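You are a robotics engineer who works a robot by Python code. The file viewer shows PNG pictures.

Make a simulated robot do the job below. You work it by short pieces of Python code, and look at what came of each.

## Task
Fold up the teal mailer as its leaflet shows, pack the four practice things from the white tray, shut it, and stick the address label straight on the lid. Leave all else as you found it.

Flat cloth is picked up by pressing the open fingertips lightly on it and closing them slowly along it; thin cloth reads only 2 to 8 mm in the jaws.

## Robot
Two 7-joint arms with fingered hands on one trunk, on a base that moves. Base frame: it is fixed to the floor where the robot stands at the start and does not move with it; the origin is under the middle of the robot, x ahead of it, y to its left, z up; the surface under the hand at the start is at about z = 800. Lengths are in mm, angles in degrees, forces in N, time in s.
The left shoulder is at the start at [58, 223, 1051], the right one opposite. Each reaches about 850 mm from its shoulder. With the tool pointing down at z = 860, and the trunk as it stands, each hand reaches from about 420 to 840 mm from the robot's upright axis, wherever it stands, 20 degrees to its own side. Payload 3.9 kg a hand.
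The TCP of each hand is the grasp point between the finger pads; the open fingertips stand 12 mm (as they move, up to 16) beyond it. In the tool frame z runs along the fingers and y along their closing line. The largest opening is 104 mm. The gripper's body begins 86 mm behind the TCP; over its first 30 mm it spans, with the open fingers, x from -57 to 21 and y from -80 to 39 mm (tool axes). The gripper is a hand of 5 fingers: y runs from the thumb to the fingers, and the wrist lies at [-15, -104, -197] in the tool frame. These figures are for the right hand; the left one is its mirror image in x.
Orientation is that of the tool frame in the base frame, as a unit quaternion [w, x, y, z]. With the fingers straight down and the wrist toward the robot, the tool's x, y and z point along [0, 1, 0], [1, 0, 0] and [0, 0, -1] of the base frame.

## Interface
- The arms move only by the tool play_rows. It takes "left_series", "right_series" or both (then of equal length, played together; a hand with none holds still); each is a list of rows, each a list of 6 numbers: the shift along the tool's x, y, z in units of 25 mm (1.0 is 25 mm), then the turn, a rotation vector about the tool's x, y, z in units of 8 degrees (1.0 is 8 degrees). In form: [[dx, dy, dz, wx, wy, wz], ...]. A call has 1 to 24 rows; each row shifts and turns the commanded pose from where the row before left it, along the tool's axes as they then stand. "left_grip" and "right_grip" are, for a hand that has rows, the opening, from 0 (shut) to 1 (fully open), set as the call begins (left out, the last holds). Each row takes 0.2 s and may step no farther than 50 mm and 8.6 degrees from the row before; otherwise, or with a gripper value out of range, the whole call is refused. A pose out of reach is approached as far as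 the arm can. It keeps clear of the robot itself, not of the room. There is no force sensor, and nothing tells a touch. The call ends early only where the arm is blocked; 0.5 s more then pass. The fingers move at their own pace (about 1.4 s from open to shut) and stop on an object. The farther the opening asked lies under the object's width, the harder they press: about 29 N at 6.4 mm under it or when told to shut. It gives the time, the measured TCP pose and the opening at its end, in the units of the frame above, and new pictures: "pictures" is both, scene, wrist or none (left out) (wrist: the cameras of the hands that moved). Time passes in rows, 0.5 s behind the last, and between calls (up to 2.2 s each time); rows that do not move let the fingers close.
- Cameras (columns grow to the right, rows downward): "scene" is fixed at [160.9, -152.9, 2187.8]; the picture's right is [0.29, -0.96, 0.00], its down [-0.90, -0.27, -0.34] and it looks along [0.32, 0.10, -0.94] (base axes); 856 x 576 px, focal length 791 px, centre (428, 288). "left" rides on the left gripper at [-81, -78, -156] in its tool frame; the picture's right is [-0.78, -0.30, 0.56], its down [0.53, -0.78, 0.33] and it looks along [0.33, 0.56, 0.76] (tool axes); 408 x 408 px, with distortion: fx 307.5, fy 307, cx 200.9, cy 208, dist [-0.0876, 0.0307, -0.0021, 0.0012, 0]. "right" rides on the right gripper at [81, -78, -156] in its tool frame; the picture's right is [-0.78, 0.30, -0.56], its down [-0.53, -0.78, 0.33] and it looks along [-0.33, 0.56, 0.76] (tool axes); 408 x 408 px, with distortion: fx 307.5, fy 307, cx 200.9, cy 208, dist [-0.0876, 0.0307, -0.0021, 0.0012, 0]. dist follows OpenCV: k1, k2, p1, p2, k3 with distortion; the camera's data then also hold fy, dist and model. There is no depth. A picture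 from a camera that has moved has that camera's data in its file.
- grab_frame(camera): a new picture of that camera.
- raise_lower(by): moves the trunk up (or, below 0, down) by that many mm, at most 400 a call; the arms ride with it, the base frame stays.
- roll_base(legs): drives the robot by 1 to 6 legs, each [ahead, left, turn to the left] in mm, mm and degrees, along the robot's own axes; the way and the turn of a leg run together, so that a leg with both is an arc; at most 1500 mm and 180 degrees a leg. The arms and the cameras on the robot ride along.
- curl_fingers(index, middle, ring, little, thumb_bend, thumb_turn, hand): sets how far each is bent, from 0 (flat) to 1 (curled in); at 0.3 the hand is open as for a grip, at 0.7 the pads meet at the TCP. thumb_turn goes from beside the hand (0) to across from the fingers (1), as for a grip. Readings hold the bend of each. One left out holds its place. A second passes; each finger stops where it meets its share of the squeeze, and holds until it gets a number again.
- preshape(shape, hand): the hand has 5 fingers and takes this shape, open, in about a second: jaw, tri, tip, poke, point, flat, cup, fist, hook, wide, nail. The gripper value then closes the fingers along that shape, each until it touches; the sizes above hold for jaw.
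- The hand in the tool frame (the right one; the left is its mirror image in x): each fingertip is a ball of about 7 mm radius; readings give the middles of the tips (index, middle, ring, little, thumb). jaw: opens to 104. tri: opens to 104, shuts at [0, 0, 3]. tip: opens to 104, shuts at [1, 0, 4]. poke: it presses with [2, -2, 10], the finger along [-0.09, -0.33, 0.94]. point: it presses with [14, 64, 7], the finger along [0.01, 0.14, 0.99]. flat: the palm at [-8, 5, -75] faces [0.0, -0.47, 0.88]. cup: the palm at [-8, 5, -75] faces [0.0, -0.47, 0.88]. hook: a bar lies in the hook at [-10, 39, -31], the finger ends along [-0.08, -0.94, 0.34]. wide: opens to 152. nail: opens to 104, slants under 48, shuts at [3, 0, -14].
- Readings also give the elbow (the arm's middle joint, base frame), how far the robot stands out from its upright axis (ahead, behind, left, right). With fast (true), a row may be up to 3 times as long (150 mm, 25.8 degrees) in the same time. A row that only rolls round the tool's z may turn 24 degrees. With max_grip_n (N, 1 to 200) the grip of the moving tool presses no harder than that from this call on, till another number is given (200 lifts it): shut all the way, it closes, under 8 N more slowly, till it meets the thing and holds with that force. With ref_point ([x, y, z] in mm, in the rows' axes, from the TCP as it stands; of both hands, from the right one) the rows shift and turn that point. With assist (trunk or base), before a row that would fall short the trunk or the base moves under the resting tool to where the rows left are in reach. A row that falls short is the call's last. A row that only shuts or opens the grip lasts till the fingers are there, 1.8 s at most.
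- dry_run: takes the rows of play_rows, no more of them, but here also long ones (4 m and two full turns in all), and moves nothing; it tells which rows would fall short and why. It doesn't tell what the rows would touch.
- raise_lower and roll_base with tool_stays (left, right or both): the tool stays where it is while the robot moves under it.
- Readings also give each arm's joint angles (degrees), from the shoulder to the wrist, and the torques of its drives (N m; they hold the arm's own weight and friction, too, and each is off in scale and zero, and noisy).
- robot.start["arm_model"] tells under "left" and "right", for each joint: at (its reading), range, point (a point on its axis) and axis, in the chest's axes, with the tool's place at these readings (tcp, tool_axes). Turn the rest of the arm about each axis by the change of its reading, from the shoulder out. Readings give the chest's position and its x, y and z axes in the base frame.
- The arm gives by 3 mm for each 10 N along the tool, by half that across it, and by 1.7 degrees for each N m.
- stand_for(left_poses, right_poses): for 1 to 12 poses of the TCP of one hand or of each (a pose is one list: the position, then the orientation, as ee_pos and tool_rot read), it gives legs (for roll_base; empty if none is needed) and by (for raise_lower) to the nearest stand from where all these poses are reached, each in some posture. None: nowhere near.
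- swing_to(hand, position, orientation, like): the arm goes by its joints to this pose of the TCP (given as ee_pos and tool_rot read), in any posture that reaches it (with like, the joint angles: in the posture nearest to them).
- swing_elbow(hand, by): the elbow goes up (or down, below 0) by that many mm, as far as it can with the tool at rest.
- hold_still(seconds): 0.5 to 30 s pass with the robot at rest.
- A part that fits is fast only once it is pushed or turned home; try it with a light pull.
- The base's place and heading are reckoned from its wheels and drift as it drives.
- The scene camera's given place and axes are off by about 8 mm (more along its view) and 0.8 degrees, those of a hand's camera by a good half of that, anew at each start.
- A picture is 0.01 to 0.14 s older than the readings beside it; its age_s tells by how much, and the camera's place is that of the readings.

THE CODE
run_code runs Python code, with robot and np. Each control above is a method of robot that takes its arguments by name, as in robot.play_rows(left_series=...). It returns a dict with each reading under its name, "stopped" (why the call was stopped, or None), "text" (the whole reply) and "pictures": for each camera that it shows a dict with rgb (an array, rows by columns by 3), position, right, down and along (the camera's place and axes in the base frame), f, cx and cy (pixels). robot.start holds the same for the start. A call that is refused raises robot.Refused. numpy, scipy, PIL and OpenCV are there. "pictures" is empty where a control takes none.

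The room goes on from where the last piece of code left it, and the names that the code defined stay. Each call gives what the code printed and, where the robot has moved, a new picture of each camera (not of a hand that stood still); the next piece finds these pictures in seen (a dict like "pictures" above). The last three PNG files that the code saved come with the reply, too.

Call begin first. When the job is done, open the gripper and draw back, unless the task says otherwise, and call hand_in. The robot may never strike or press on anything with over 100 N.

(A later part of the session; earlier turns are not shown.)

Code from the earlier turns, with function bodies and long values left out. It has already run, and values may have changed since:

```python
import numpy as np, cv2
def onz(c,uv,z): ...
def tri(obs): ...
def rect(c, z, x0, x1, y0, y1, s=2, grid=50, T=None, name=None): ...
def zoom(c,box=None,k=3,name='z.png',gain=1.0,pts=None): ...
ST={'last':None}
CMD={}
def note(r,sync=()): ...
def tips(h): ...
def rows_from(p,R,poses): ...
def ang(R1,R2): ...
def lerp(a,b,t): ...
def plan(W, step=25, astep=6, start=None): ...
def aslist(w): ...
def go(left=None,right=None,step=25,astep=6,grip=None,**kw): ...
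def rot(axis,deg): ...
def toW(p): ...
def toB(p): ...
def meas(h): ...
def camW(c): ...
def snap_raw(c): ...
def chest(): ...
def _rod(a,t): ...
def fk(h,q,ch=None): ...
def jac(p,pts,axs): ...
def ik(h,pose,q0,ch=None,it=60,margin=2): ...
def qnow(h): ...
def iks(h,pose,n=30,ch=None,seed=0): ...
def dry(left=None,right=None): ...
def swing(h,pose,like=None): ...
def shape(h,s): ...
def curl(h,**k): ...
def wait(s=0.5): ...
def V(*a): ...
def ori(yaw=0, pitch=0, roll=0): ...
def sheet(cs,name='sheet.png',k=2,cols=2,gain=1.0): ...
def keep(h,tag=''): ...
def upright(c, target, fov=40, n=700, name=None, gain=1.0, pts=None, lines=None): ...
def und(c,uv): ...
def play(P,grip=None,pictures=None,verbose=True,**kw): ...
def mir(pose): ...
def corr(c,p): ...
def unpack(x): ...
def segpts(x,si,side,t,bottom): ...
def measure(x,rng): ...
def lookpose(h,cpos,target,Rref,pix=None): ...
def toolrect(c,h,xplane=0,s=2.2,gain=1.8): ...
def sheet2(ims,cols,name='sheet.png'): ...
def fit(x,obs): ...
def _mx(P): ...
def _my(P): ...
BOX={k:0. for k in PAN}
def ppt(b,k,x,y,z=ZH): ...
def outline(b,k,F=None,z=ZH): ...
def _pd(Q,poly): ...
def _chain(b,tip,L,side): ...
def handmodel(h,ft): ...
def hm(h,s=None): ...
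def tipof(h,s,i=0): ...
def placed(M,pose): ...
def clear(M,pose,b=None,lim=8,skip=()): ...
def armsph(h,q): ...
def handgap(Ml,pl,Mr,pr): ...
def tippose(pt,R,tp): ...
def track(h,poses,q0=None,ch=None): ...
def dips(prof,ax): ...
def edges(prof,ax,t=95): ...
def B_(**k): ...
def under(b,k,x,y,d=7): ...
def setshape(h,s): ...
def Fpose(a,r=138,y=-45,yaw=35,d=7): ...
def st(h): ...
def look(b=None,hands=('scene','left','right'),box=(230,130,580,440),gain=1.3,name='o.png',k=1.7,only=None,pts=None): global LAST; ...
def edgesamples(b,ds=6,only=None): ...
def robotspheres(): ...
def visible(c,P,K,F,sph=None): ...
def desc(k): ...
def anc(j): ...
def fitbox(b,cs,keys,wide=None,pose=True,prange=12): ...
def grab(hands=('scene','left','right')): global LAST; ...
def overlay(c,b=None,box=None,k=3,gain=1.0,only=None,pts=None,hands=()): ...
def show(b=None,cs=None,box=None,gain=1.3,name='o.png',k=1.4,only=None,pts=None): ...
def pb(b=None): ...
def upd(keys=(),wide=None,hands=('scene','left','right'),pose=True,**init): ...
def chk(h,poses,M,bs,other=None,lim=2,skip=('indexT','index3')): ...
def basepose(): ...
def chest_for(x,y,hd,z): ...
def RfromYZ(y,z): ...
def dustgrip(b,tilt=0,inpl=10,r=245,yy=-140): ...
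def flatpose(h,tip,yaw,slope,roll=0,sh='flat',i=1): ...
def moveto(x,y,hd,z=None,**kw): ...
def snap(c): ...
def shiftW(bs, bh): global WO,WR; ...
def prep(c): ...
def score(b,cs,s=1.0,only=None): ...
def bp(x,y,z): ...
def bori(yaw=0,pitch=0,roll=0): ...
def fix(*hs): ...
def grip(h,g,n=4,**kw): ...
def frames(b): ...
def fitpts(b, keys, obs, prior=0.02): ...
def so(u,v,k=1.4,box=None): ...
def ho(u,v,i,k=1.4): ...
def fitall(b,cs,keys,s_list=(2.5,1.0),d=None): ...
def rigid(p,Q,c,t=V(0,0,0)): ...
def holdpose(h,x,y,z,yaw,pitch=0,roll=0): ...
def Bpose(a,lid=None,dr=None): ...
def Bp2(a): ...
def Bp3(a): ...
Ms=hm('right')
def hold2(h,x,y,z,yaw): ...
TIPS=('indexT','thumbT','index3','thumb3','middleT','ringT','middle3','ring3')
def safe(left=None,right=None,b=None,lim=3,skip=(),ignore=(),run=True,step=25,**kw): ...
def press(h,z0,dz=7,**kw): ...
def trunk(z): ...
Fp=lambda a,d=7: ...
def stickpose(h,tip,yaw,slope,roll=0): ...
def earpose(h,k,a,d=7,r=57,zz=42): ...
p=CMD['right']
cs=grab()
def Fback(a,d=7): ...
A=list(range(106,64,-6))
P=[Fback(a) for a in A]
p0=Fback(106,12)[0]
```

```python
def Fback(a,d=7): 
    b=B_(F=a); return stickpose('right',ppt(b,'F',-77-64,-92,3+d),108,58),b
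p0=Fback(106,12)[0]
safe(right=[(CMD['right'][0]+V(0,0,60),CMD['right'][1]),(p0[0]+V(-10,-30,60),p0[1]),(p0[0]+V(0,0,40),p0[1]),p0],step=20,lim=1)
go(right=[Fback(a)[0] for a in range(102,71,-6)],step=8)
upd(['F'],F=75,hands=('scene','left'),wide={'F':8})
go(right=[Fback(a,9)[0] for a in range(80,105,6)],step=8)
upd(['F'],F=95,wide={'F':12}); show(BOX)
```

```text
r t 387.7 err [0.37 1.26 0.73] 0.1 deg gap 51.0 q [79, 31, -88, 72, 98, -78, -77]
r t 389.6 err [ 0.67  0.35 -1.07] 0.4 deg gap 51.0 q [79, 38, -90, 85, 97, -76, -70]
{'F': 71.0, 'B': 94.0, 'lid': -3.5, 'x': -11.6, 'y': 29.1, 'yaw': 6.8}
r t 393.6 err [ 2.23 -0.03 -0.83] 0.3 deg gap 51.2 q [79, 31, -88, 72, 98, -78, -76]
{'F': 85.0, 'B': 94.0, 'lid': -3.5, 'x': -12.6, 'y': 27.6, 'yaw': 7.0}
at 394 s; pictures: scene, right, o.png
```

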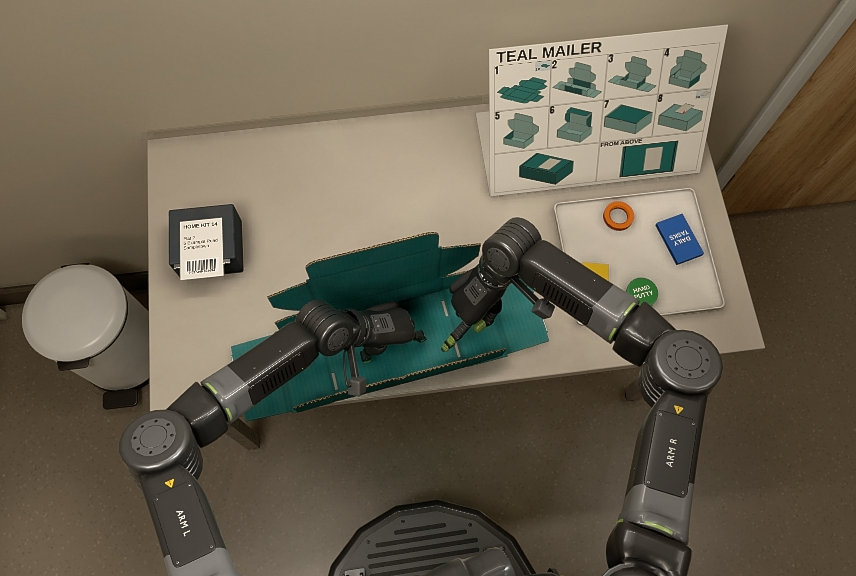

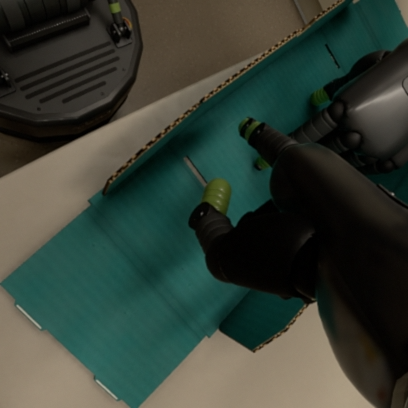

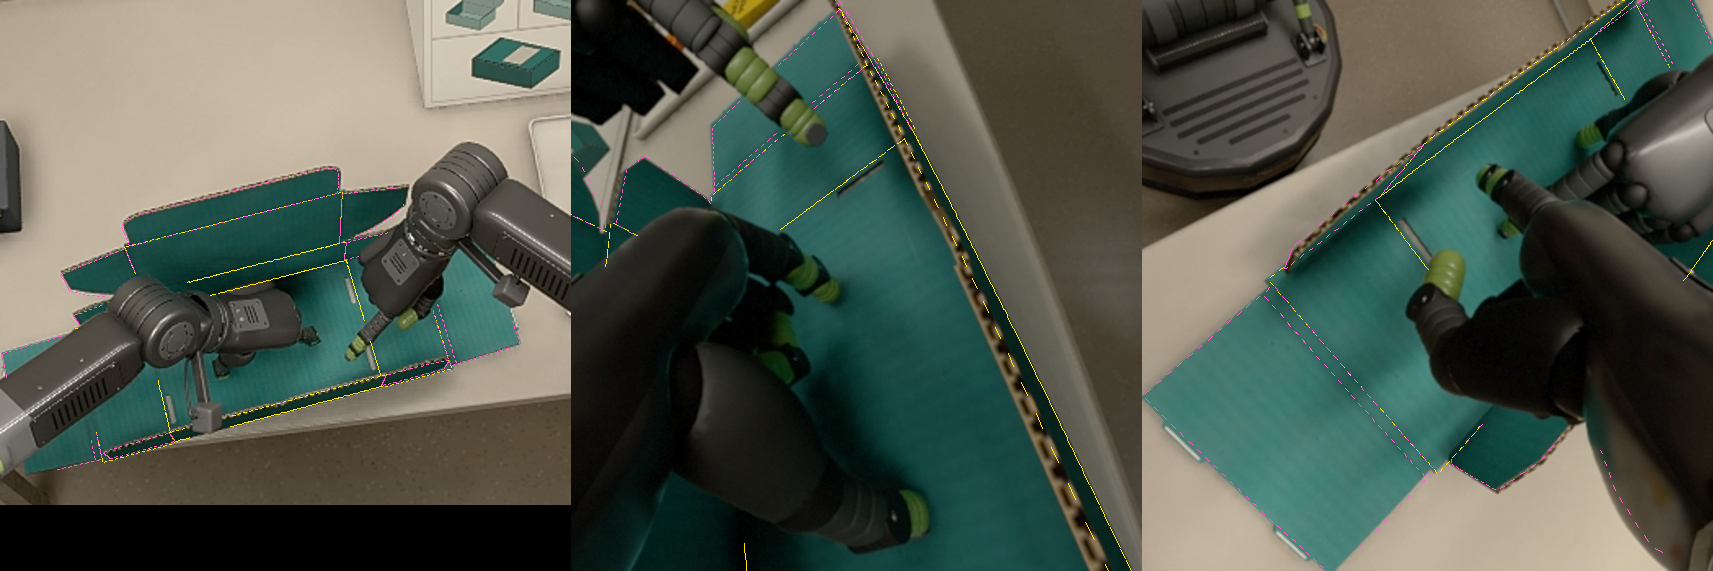

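```python
def earpose(h,k,a,d=7,r=59,zz=15):
    sg=1 if k[2]=='L' else -1; fx=-1 if k[1]=='F' else 1
    b=B_(**{k:a}); b[k[1]]=min(b[k[1]],np.interp(a,[0,40],[97,92]))
    tip=under(b,k,fx*(77+zz),sg*(117.7+r),d)
    if k[1]=='F': yaw=np.interp(a,[0,45,90,135],[40,55,75,88]); sl=np.interp(a,[0,90,135],[42,44,46])
    else: yaw=np.interp(a,[0,45,90,135],[100,90,78,72]); sl=np.interp(a,[0,90,135],[40,41,43])
    return stickpose(h,tip,-sg*yaw,sl),b
A=list(range(0,136,9)); P=[earpose('right','EFR',a) for a in A]
chk('right',[p for p,b in P],Ms,[b for p,b in P],(hm('left'),meas('left')),lim=4)
p0=earpose('right','EFR',0,d=25)[0]; c=CMD['right']
safe(right=[(c[0]+V(-5,-10,50),c[1]),(p0[0]+V(0,-10,100),p0[1]),p0,earpose('right','EFR',0,d=12)[0]],step=22); fix('right')
go(right=[earpose('right','EFR',a)[0] for a in range(0,41,5)],step=8); st('left')
upd(['EFR','F'],EFR=38,wide={'F':8,'EFR':30}); show(BOX)
```

```text
15 {} (18.7, 'index2', 'indexT')
ik 0.2 [76, 40, -88, 83, 96, -69, -62] [70, 37, -87, 72, 104, -62, -68]
r t 401.3 err [ 0.56 -0.72 -0.03] 0.2 deg gap 50.8 q [61, 70, -94, 114, 64, -33, 4]
r t 404.2 err [-0.66  1.91 -0.96] 0.4 deg gap 48.6 q [67, 61, -94, 98, 92, -38, -31]
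l err [ 1.89 -3.23  9.1 ] tips [[-13.8, -29.4, 9.7], [-37.1, 73.5, 11.0]] tq [9.47, 0.93, 0.79, -0.41, -0.31, -0.69, -0.08]
{'F': 92.0, 'B': 94.0, 'lid': -3.5, 'EFR': 41.0, 'x': -12.0, 'y': 27.8, 'yaw': 7.2}
at 404 s; pictures: scene, right, o.png
```

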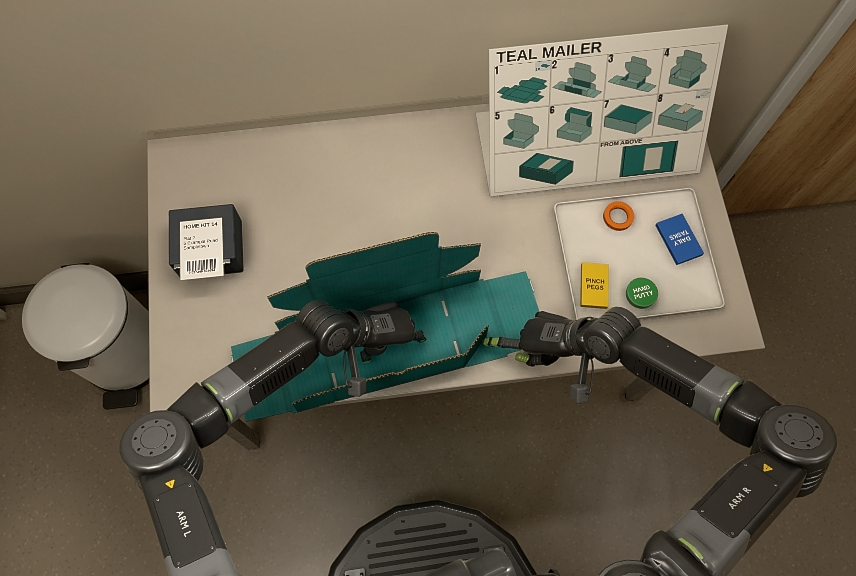

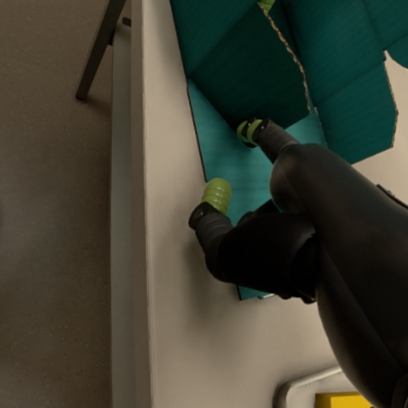

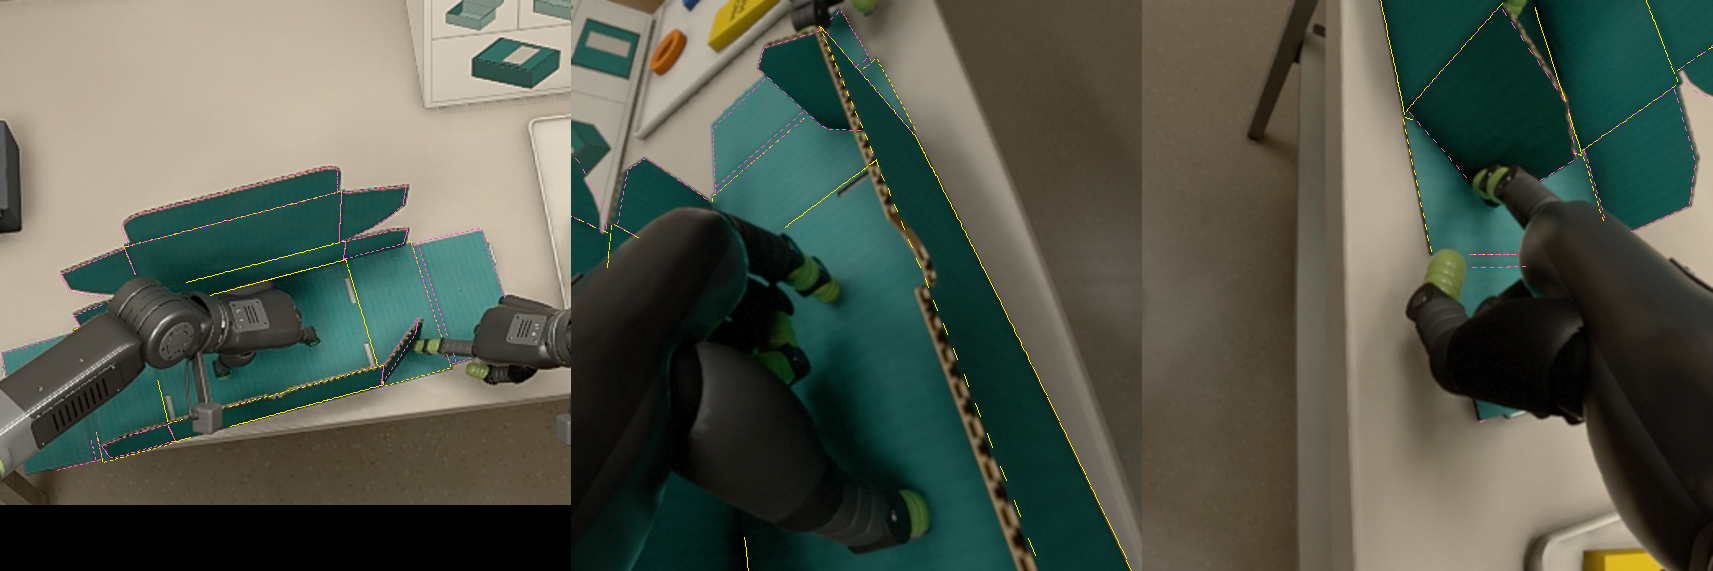

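```python
BOX['F']=90
go(right=[earpose('right','EFR',a)[0] for a in range(45,86,5)],step=8)
upd(['EFR','F'],EFR=85,wide={'F':6,'EFR':20},hands=('scene','right'))
assert abs(BOX['EFR']-85)<10 and abs(BOX['yaw']-7)<2
go(right=[earpose('right','EFR',a)[0] for a in list(range(90,126,5))+[127]*3],step=8)
upd(['EFR','F'],EFR=125,wide={'F':6,'EFR':20}); show(BOX)
go(right=[earpose('right','EFR',a,d=8)[0] for a in range(120,64,-8)],step=12)
upd(['EFR','F'],EFR=95,wide={'F':8,'EFR':20}); show(BOX,name='o2.png')
```

```text
r t 409.0 err [-0.17  3.31 -1.49] 0.5 deg gap 50.4 q [68, 46, -88, 77, 105, -53, -59]
{'F': 90.0, 'B': 94.0, 'lid': -3.5, 'EFR': 88.0, 'x': -13.0, 'y': 28.7, 'yaw': 7.0}
r t 414.2 err [ 1.71  1.09 -0.8 ] 0.4 deg gap 54.0 q [70, 37, -89, 71, 107, -60, -68]
{'F': 88.0, 'B': 94.0, 'lid': -3.5, 'EFR': 126.0, 'x': -13.2, 'y': 30.4, 'yaw': 7.0}
r t 418.3 err [ 0.34  1.48 -0.94] 0.2 deg gap 51.2 q [68, 50, -89, 84, 102, -49, -52]
{'F': 87.5, 'B': 94.0, 'lid': -3.5, 'EFR': 96.5, 'x': -12.5, 'y': 28.6, 'yaw': 7.0}
at 419 s; pictures: scene, right, o.png, o2.png
```

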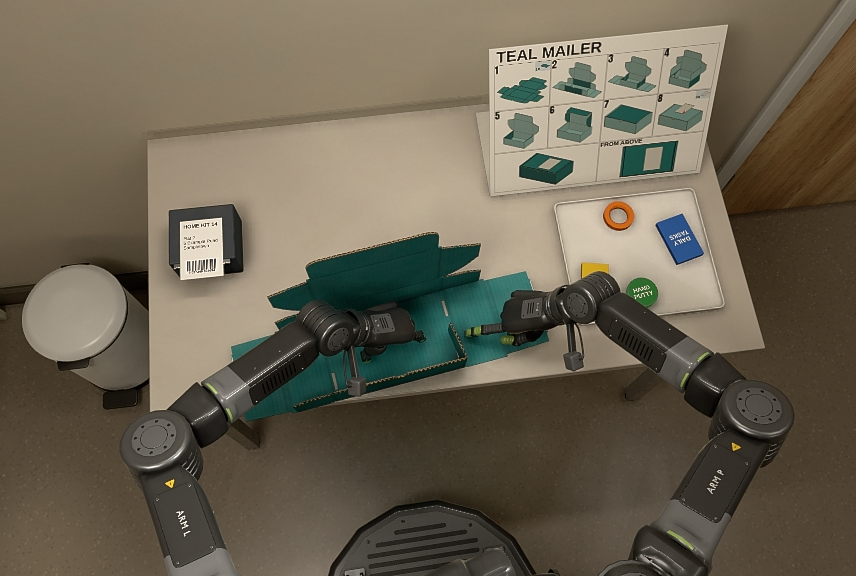

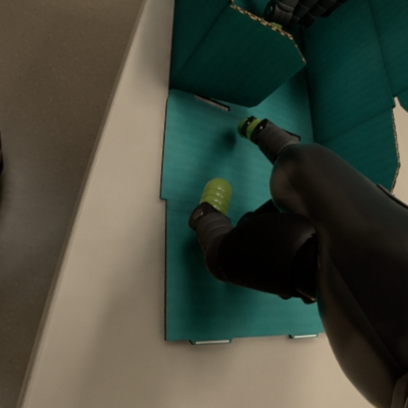

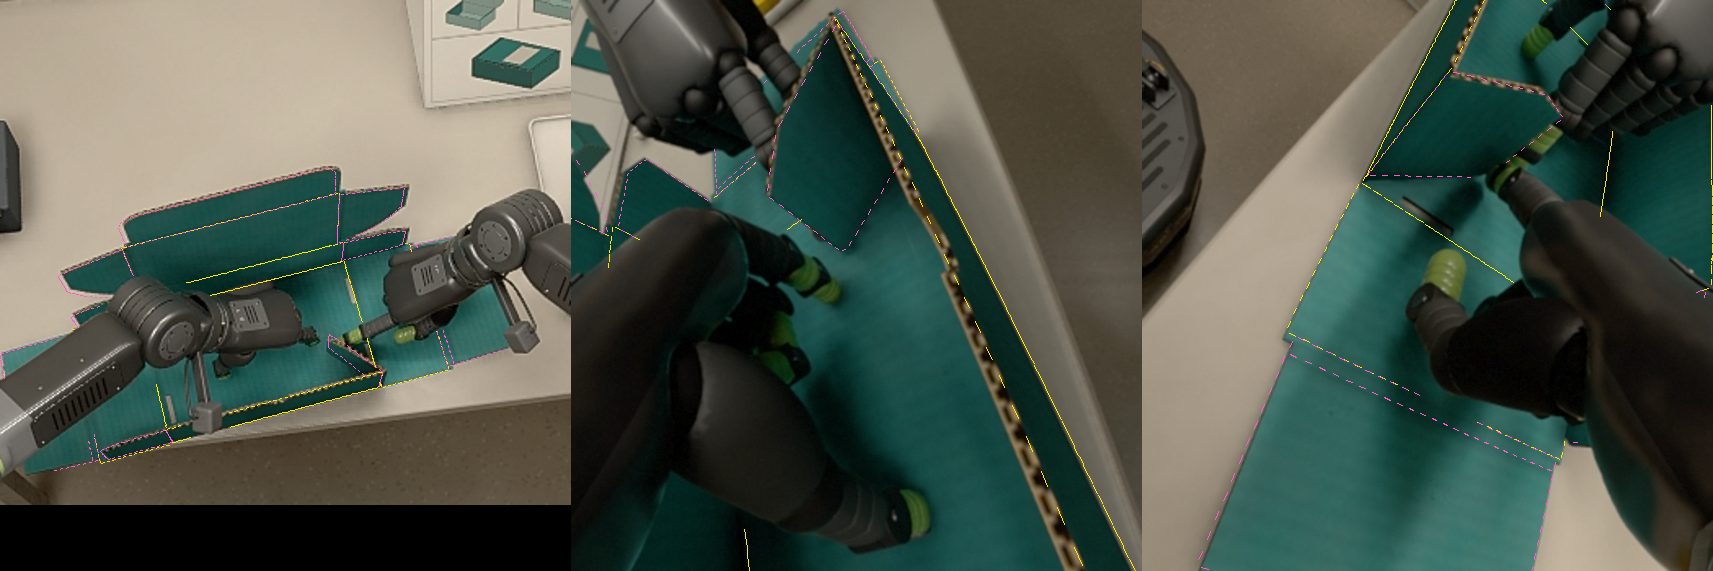

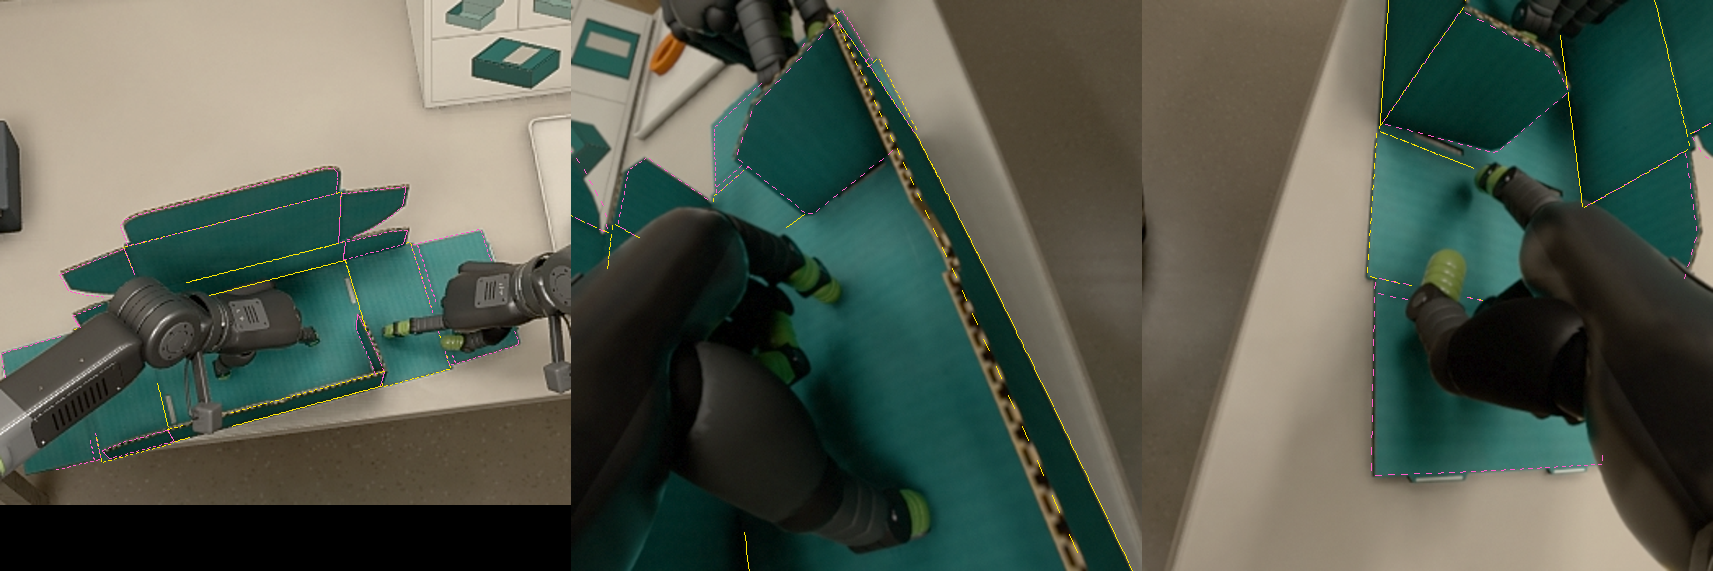

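```python
c=CMD['right']; safe(right=[(c[0]+V(0,-40,30),c[1]),(c[0]+V(-30,-70,90),c[1])],step=20)
go(left=(CMD['left'][0]+V(0,0,22),CMD['left'][1]),step=6,verbose=False)
safe(left=hold2('left',-2,5,22,-72),step=8,lim=-6); trunk(290); fix('left','right')
press('left',12,4)
def drag(h,x,y,yaw,step=5):
    Q=rot([0,0,1],yaw-BOX['yaw']); c=V(BOX['x'],BOX['y'],0); go(**{h:rigid(CMD[h],Q,c,V(x,y,0)-c)},step=step,astep=1.5); BOX.update(x=x,y=y,yaw=yaw)
drag('left',-24,20,-3)
upd(['F','B','lid','EFR'],wide={'F':6,'B':6,'lid':4,'EFR':6}); show(BOX)
A=list(range(0,136,9)); P=[earpose('right','EBR',a) for a in A]
chk('right',[p for p,b in P],Ms,[b for p,b in P],(hm('left'),meas('left')),lim=4)
```

```text
r t 422.4 err [ 1.78 -0.08 -0.74] 0.2 deg gap 51.2 q [75, 65, -85, 94, 108, -59, -54]
l t 424.6 err [ 0.33 -0.81  0.9 ] 0.1 deg gap 95.8 q [74, 28, -96, 85, 80, -38, -8]
None [-499.61   15.18  286.2 ]
l err [ 0.48 -1.55  1.4 ] tips [[8.1, -19.0, 8.5], [-40.3, 85.2, 9.0]] tq [14.01, 0.93, 6.06, 0.1, -0.03, 0.46, -0.11]
l t 431.1 err [2.49 0.41 0.7 ] 0.6 deg gap 90.0 q [88, 32, -91, 98, 88, -49, -11]
{'F': 87.5, 'B': 89.5, 'lid': -7.5, 'EFR': 96.5, 'x': -13.6, 'y': 26.6, 'yaw': 6.8}
0 {'EBR:index2': 2.7} None
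ik 98.3 [89, 61, -80, 90, 113, -75, -57] [89, 5, -110, 4, 143, -97, -84]
at 431 s; pictures: scene, right, left, o.png
```

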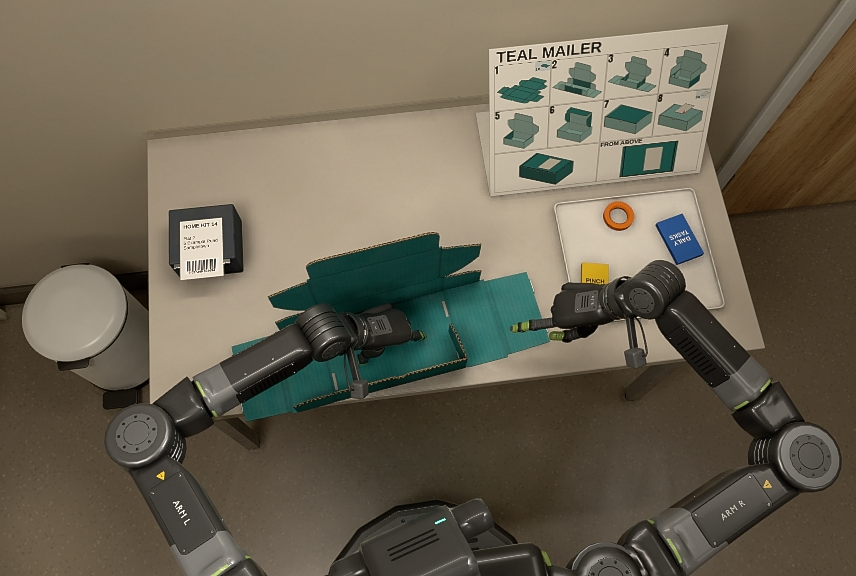

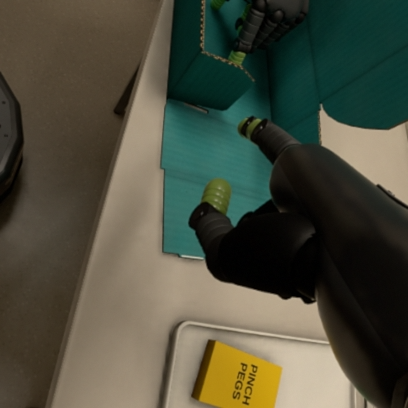

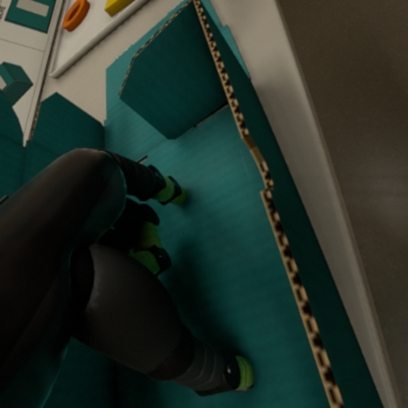

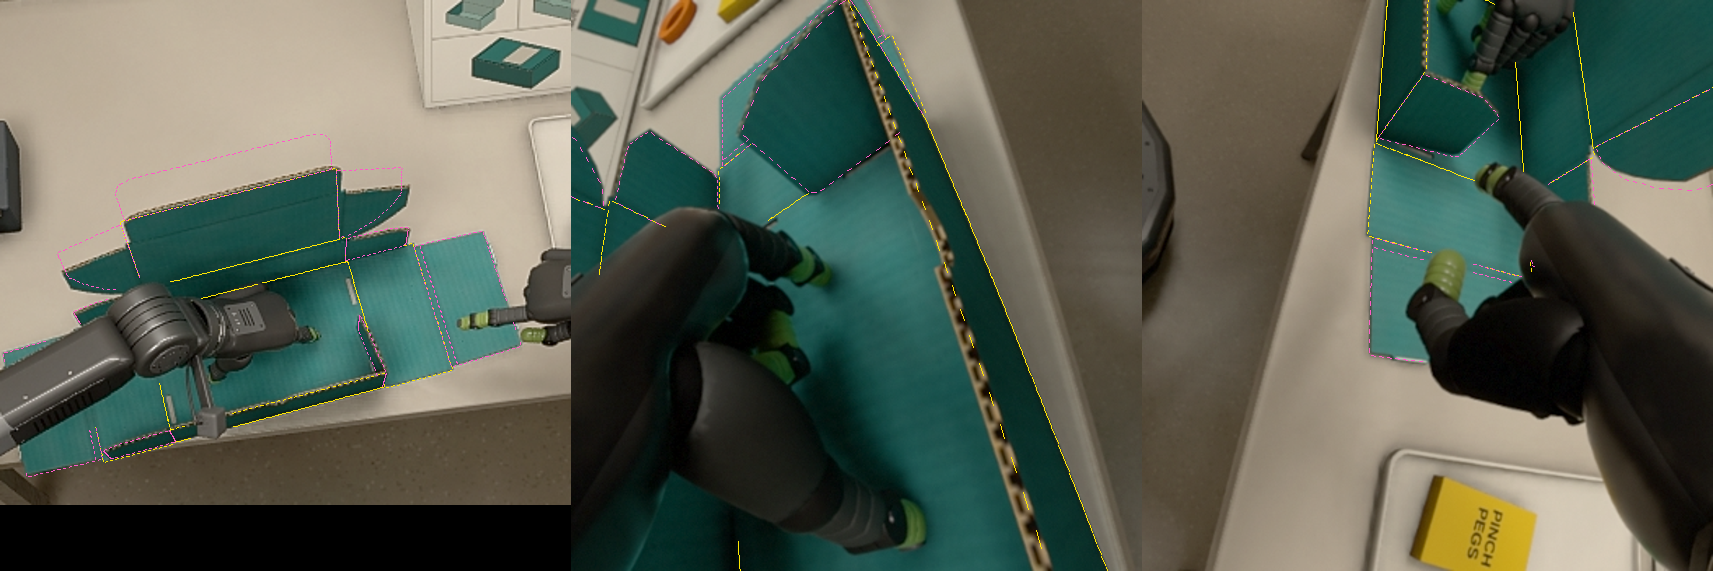

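```python
BOX.update(B=94,lid=-2)
go(left=(CMD['left'][0]+V(0,0,10),CMD['left'][1]),step=6,verbose=False)
safe(left=[hold2('left',-40,5,18,-85),hold2('left',-58,0,15,-90)],step=10,lim=-1); fix('left')
tgt=B_(x=-34,y=15,yaw=-6)
pe=(ppt(tgt,'base',-67,0,17),ori(-96))
go(left=pe,step=4,astep=1.5)
BOX.update(x=-34,y=15,yaw=-5); upd(['F','B','EFR'],wide={'F':8,'B':5,'EFR':6}); show(BOX)
```

```text
l t 435.9 err [ 1.64 -0.51 -1.7 ] 0.2 deg gap 97.0 q [88, 34, -91, 105, 90, -50, -15]
l t 438.7 err [-0.03  0.21  1.4 ] 0.6 deg gap 92.9 q [87, 34, -89, 107, 97, -54, -29]
{'F': 86.0, 'B': 92.5, 'lid': -2.0, 'EFR': 96.5, 'x': -42.0, 'y': 26.6, 'yaw': 2.0}
at 439 s; pictures: scene, left, o.png
```

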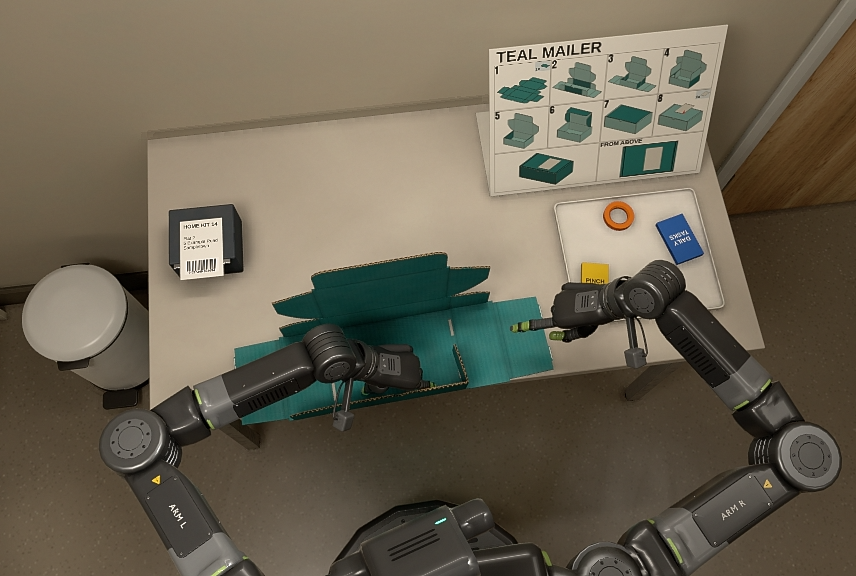

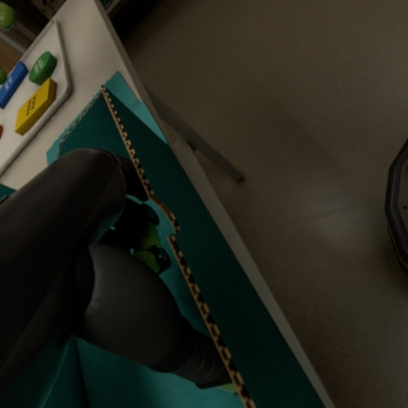

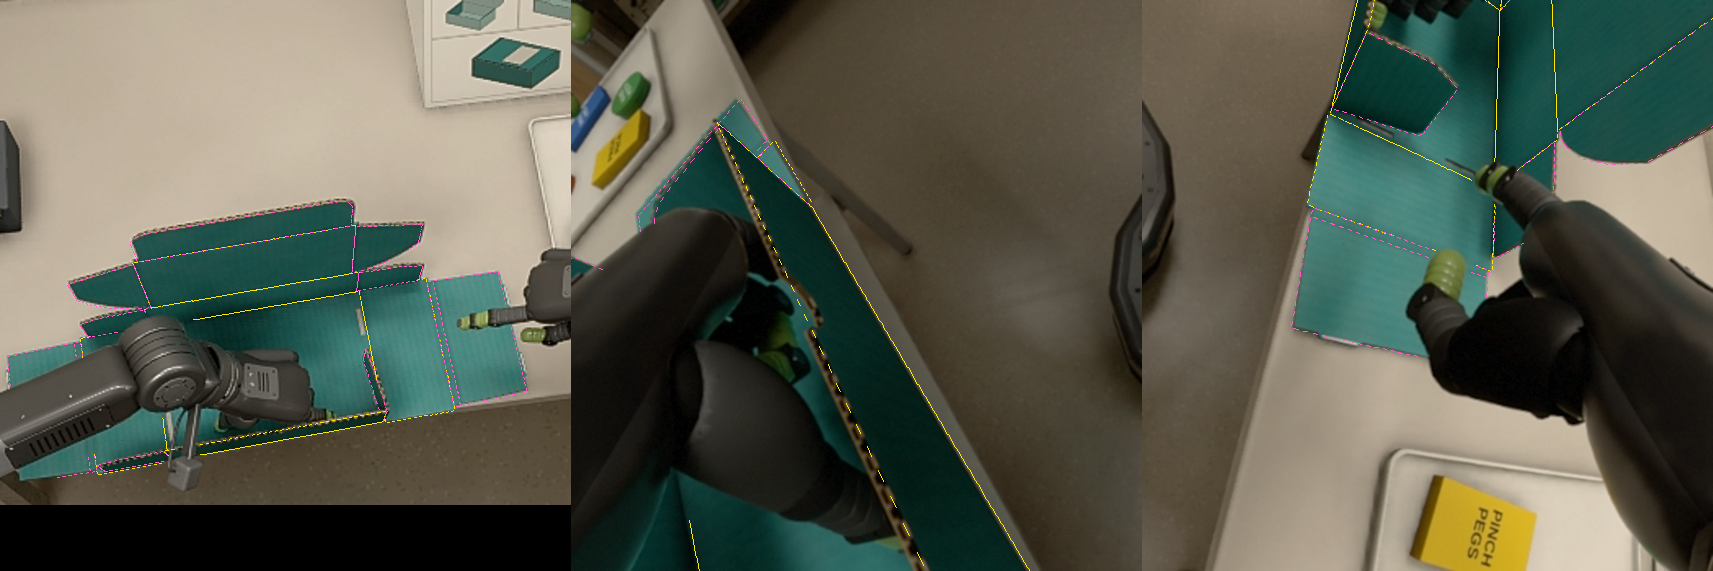

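```python
safe(left=[hold2('left',-50,0,20,-92),hold2('left',-5,5,22,-72)],step=10,lim=-6); fix('left'); press('left',12,8)
def earpose(h,k,a,d=7,r=59,zz=15):
    sg=1 if k[2]=='L' else -1; fx=-1 if k[1]=='F' else 1
    b=B_(**{k:a}); b[k[1]]=min(b[k[1]],np.interp(a,[0,40],[97,92]))
    if k[1]=='F': yaw=np.interp(a,[0,45,90,135],[40,55,75,88]); sl=np.interp(a,[0,90,135],[42,44,46])
    else: yaw=np.interp(a,[0,45,90,135],[96,82,74,70]); sl=np.interp(a,[0,90,135],[39,41,43]); r=np.interp(a,[0,30],[63,59])
    tip=under(b,k,fx*(77+zz),sg*(117.7+r),d)
    return stickpose(h,tip,-sg*yaw,sl),b
A=list(range(0,136,9)); P=[earpose('right','EBR',a) for a in A]
chk('right',[p for p,b in P],Ms,[b for p,b in P],(hm('left'),meas('left')),lim=4)
print(track('right',plan({'right':[earpose('right','EBR',0,d=18)[0]]},60,15)['right']))
print(clear(hm('left'),meas('left'),P[-1][1],lim=6,skip=TIPS))
```

```text
l t 441.1 err [-1.48  0.21 -1.3 ] 0.2 deg gap 97.5 q [90, 36, -92, 107, 81, -49, 2]
l err [ 0.91 -0.58  6.5 ] tips [[-26.8, -22.6, 7.9], [-67.3, 87.8, 9.5]] tq [11.28, 1.11, 4.08, -0.95, -0.13, 0.08, -0.23]
0 {'EBR:index2': 2.8} None
1 {'EBR:index2': 3.8} None
ik 0.2 [88, 62, -80, 90, 113, -73, -57] [85, 52, -88, 102, 95, -55, -27]
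[([89, 64, -80, 93, 112, -73, -54], 0.1), ([87, 55, -80, 81, 114, -75, -65], 0.1), ([86, 46, -80, 66, 116, -79, -77], 0.1), ([85, 34, -80, 45, 117, -84, -91], 0.0)]
{}
at 443 s; pictures: scene, left
```

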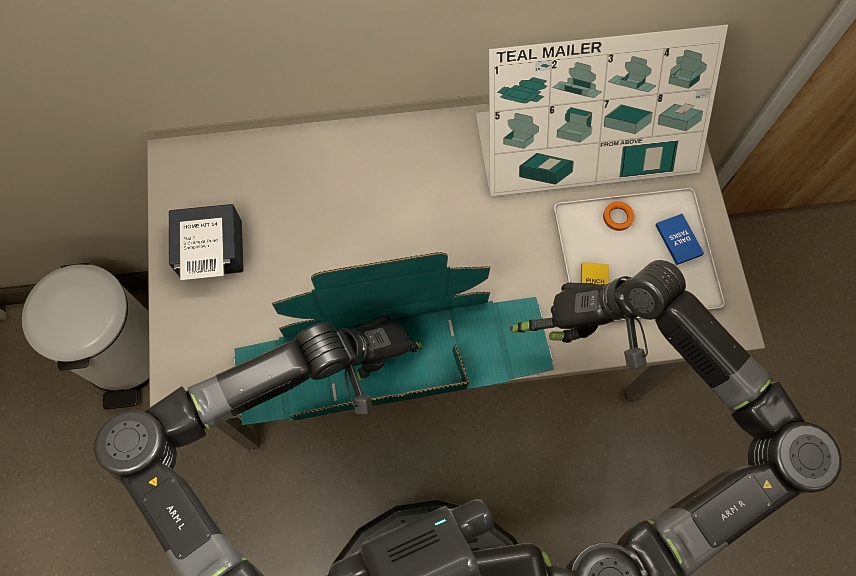

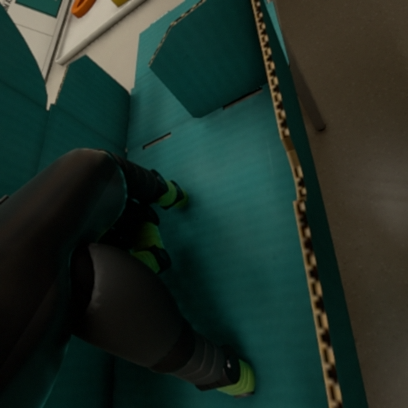

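```python
def earp(h,k,a,d=7): return earpose(h,k,a,d=d,zz=np.interp(a,[0,45],[12,18]))[0]
p0=earp('right','EBR',0,18)
safe(right=[(p0[0]+V(-30,-70,60),p0[1]),(p0[0]+V(0,-35,15),p0[1]),p0],step=20); fix('right')
go(right=[earp('right','EBR',a) for a in range(0,36,5)],step=7); st('left')
upd(['EBR','B'],EBR=32,wide={'B':6,'EBR':30}); show(BOX)
```

```text
r t 446.3 err [-0.83 -0.68  0.68] 0.3 deg gap 51.2 q [84, 34, -78, 44, 115, -86, -91]
r t 450.9 err [-0.23  0.8  -2.87] 0.6 deg gap 48.5 q [81, 52, -80, 78, 113, -70, -68]
l err [ 1.8  -2.22  7.  ] tips [[-27.5, -20.7, 8.4], [-64.3, 82.7, 9.6]] tq [10.96, 1.27, 2.54, -1.03, -0.08, -0.83, -0.23]
{'F': 86.0, 'B': 94.0, 'lid': -2.0, 'EBR': 34.0, 'EFR': 96.5, 'x': -42.1, 'y': 26.6, 'yaw': 1.8}
at 451 s; pictures: scene, right, left, o.png
```

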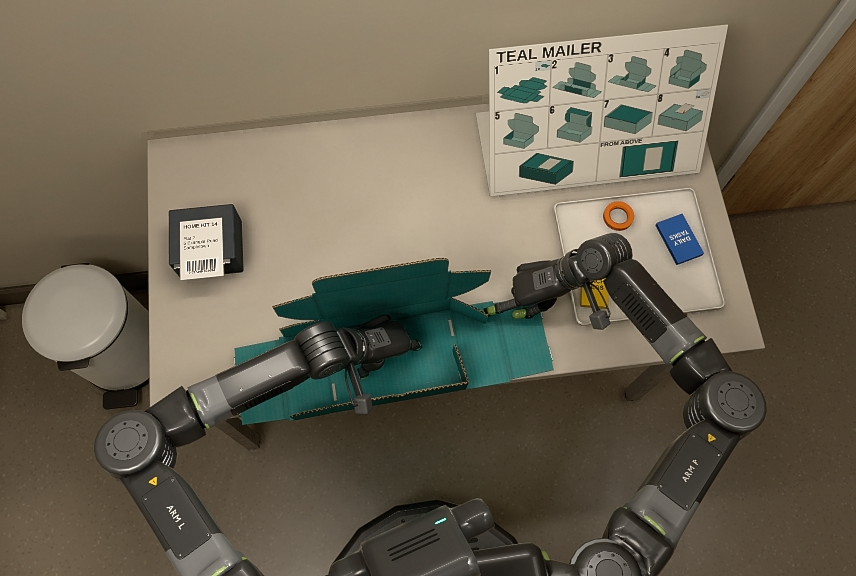

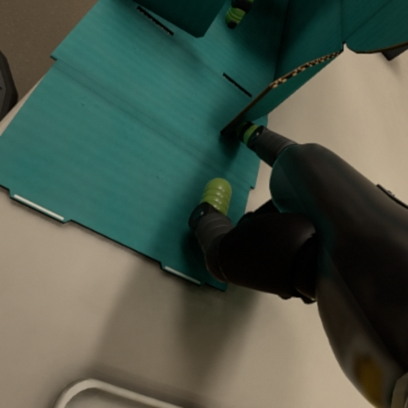

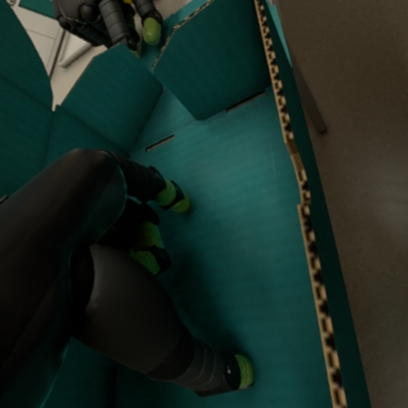

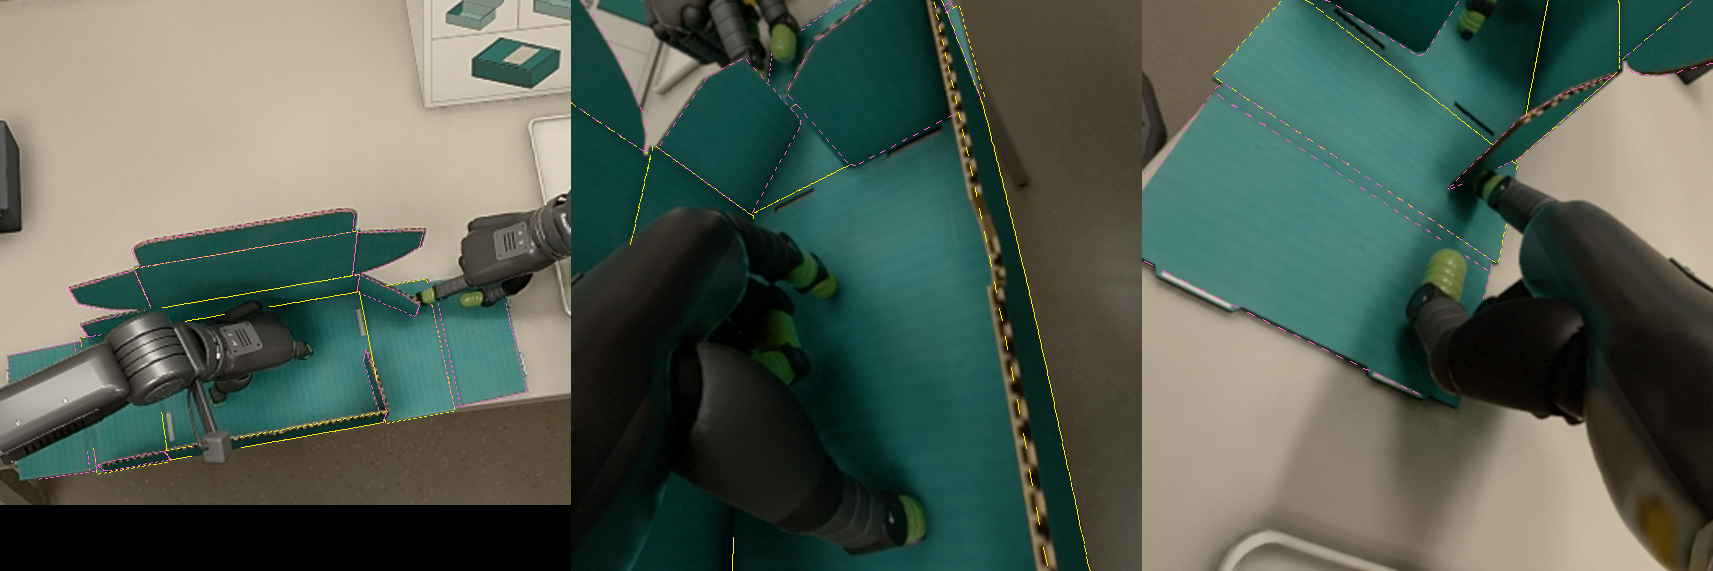

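```python
def finish_ear(h,k,a0=40,amax=125):
    y0=BOX['yaw']; w=k[1]
    go(**{h:[earp(h,k,a) for a in range(a0,86,5)]},step=8)
    upd([k,w],wide={w:4,k:20},hands=('scene',h),**{k:85})
    assert abs(BOX[k]-85)<12 and abs(BOX['yaw']-y0)<2
    go(**{h:[earp(h,k,a) for a in list(range(90,amax,5))+[amax]*3]},step=8)
    upd([k,w],wide={w:4,k:16},**{k:amax})
    go(**{h:[earp(h,k,a,8) for a in range(amax-5,64,-8)]},step=12)
    upd([k,w],wide={w:6,k:20},**{k:93}); show(BOX)
finish_ear('right','EBR')
```

```text
r t 455.9 err [-1.1  -0.08 -2.54] 0.4 deg gap 51.7 q [81, 59, -83, 99, 104, -58, -44]
{'F': 86.0, 'B': 93.0, 'lid': -2.0, 'EBR': 90.0, 'EFR': 96.5, 'x': -42.3, 'y': 26.2, 'yaw': 1.9}
r t 460.6 err [ 1.1   1.56 -1.84] 0.3 deg gap 47.3 q [84, 54, -86, 103, 96, -56, -30]
{'F': 86.0, 'B': 88.5, 'lid': -2.0, 'EBR': 123.5, 'EFR': 96.5, 'x': -42.4, 'y': 27.0, 'yaw': 2.0}
r t 464.8 err [ 1.36  1.14 -2.27] 0.2 deg gap 50.8 q [81, 58, -82, 95, 107, -61, -50]
{'F': 86.0, 'B': 88.5, 'lid': -2.0, 'EBR': 94.5, 'EFR': 96.5, 'x': -42.4, 'y': 26.8, 'yaw': 2.0}
at 465 s; pictures: scene, right, o.png
```

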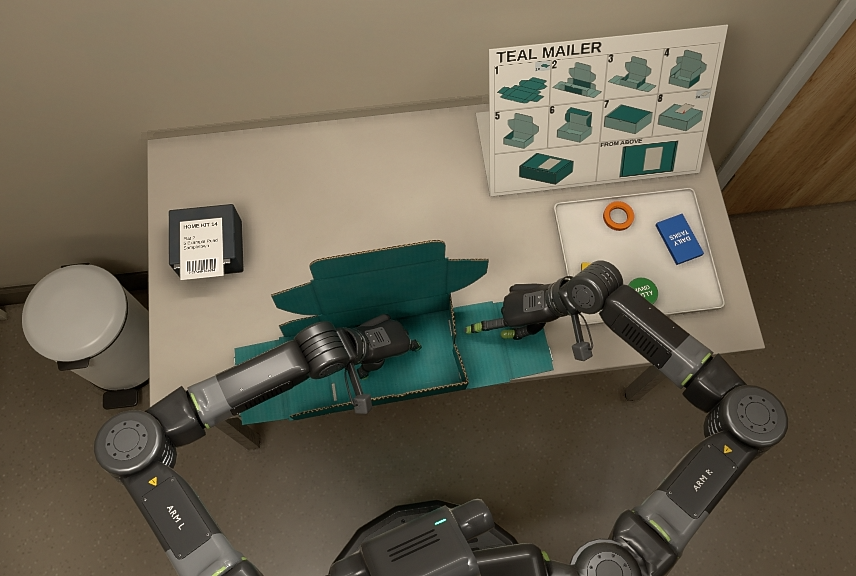

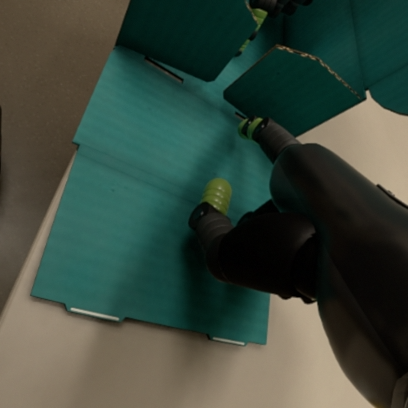

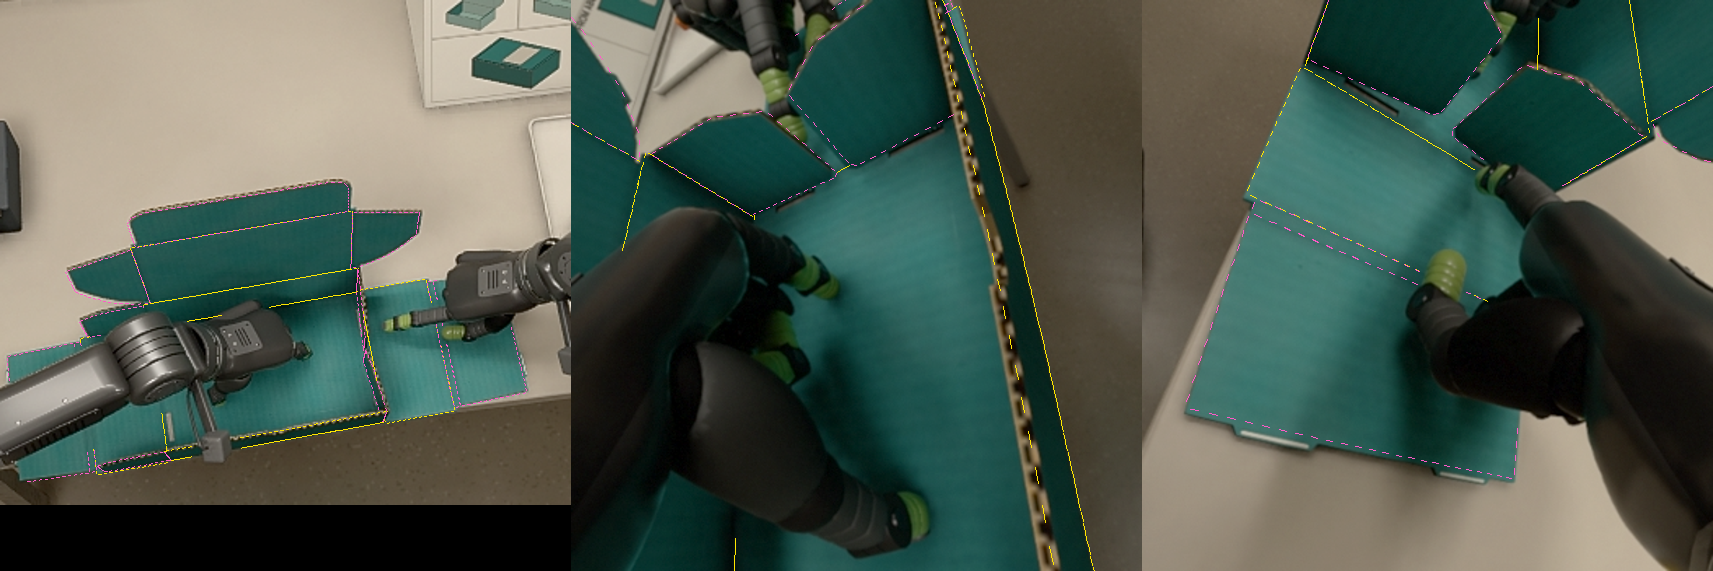

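```python
c=CMD['right']; safe(right=[(c[0]+V(-10,-40,30),c[1]),(c[0]+V(-30,-60,110),c[1])],step=20)
c=CMD['left']; go(left=(c[0]+V(0,0,20),c[1]),step=8,verbose=False); c=CMD['left']
safe(left=[(c[0]+V(-10,0,100),c[1]),(V(-90,290,160),ori(-55,0))],step=25,lim=0)
setshape('right','tip'); setshape('left','stick'); wait(.5); print(ST['last']['left_fingertips'][0],ST['last']['right_fingertips'])
upd(['F','B','lid','EFR','EBR'],wide={'F':4,'B':4,'lid':4,'EFR':6,'EBR':6})
hr=hold2('right',-5,-5,22,72)
safe(right=[(hr[0]+V(-15,-60,110),hr[1]),(hr[0]+V(-10,0,90),hr[1]),hr],step=20,lim=2); fix('right'); press('right',12,8)
Msl=hm('left')
for k in ('EFL','EBL'):
    P=[earpose('left',k,a) for a in A]; chk('left',[p for p,b in P],Msl,[b for p,b in P],(hm('right'),meas('right')),lim=3)
print(track('left',plan({'left':[earp('left','EBL',0,18)]},60,15)['left'])[-1])
```

```text
r t 469.0 err [-0.62  0.38 -2.27] 0.3 deg gap 50.8 q [91, 68, -76, 99, 115, -75, -50]
l t 474.7 err [ 2.26 -2.54  2.2 ] 0.3 deg gap 96.4 q [98, 78, -78, 117, 107, -66, -16]
[-11.2, 95.3, -24.0] [[-0.5, 57.7, 1.5], [-7.3, -4.5, -47.3], [-24.0, -7.0, -55.3], [-35.9, -9.2, -61.8], [0.8, -59.0, 1.7]]
{'F': 86.0, 'B': 88.5, 'lid': -2.0, 'EBR': 95.0, 'EFR': 97.5, 'x': -43.0, 'y': 26.4, 'yaw': 1.7}
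r t 489.3 err [ 1.65 -0.26 -3.  ] 0.4 deg gap 90.1 q [87, 32, -89, 104, 82, -51, -3]
r err [0.07 2.48 4.7 ] tips [[-30.9, 78.9, 7.8], [-64.5, -34.3, 7.8]] tq [11.11, -0.03, 3.85, 1.32, -0.17, 0.3, -0.09]
ik 5.9 [96, 83, -81, 126, 100, -60, -9] [88, 56, -89, 106, 102, -62, -42]
0 {'EBL:index2': 1.8} None
1 {'EBL:index2': 2.9} None
ik 0.2 [94, 72, -81, 106, 111, -65, -34] [87, 57, -90, 105, 95, -53, -25]
([85, 41, -83, 51, 120, -81, -89], 0.0)
at 491 s; pictures: scene, right, left
```

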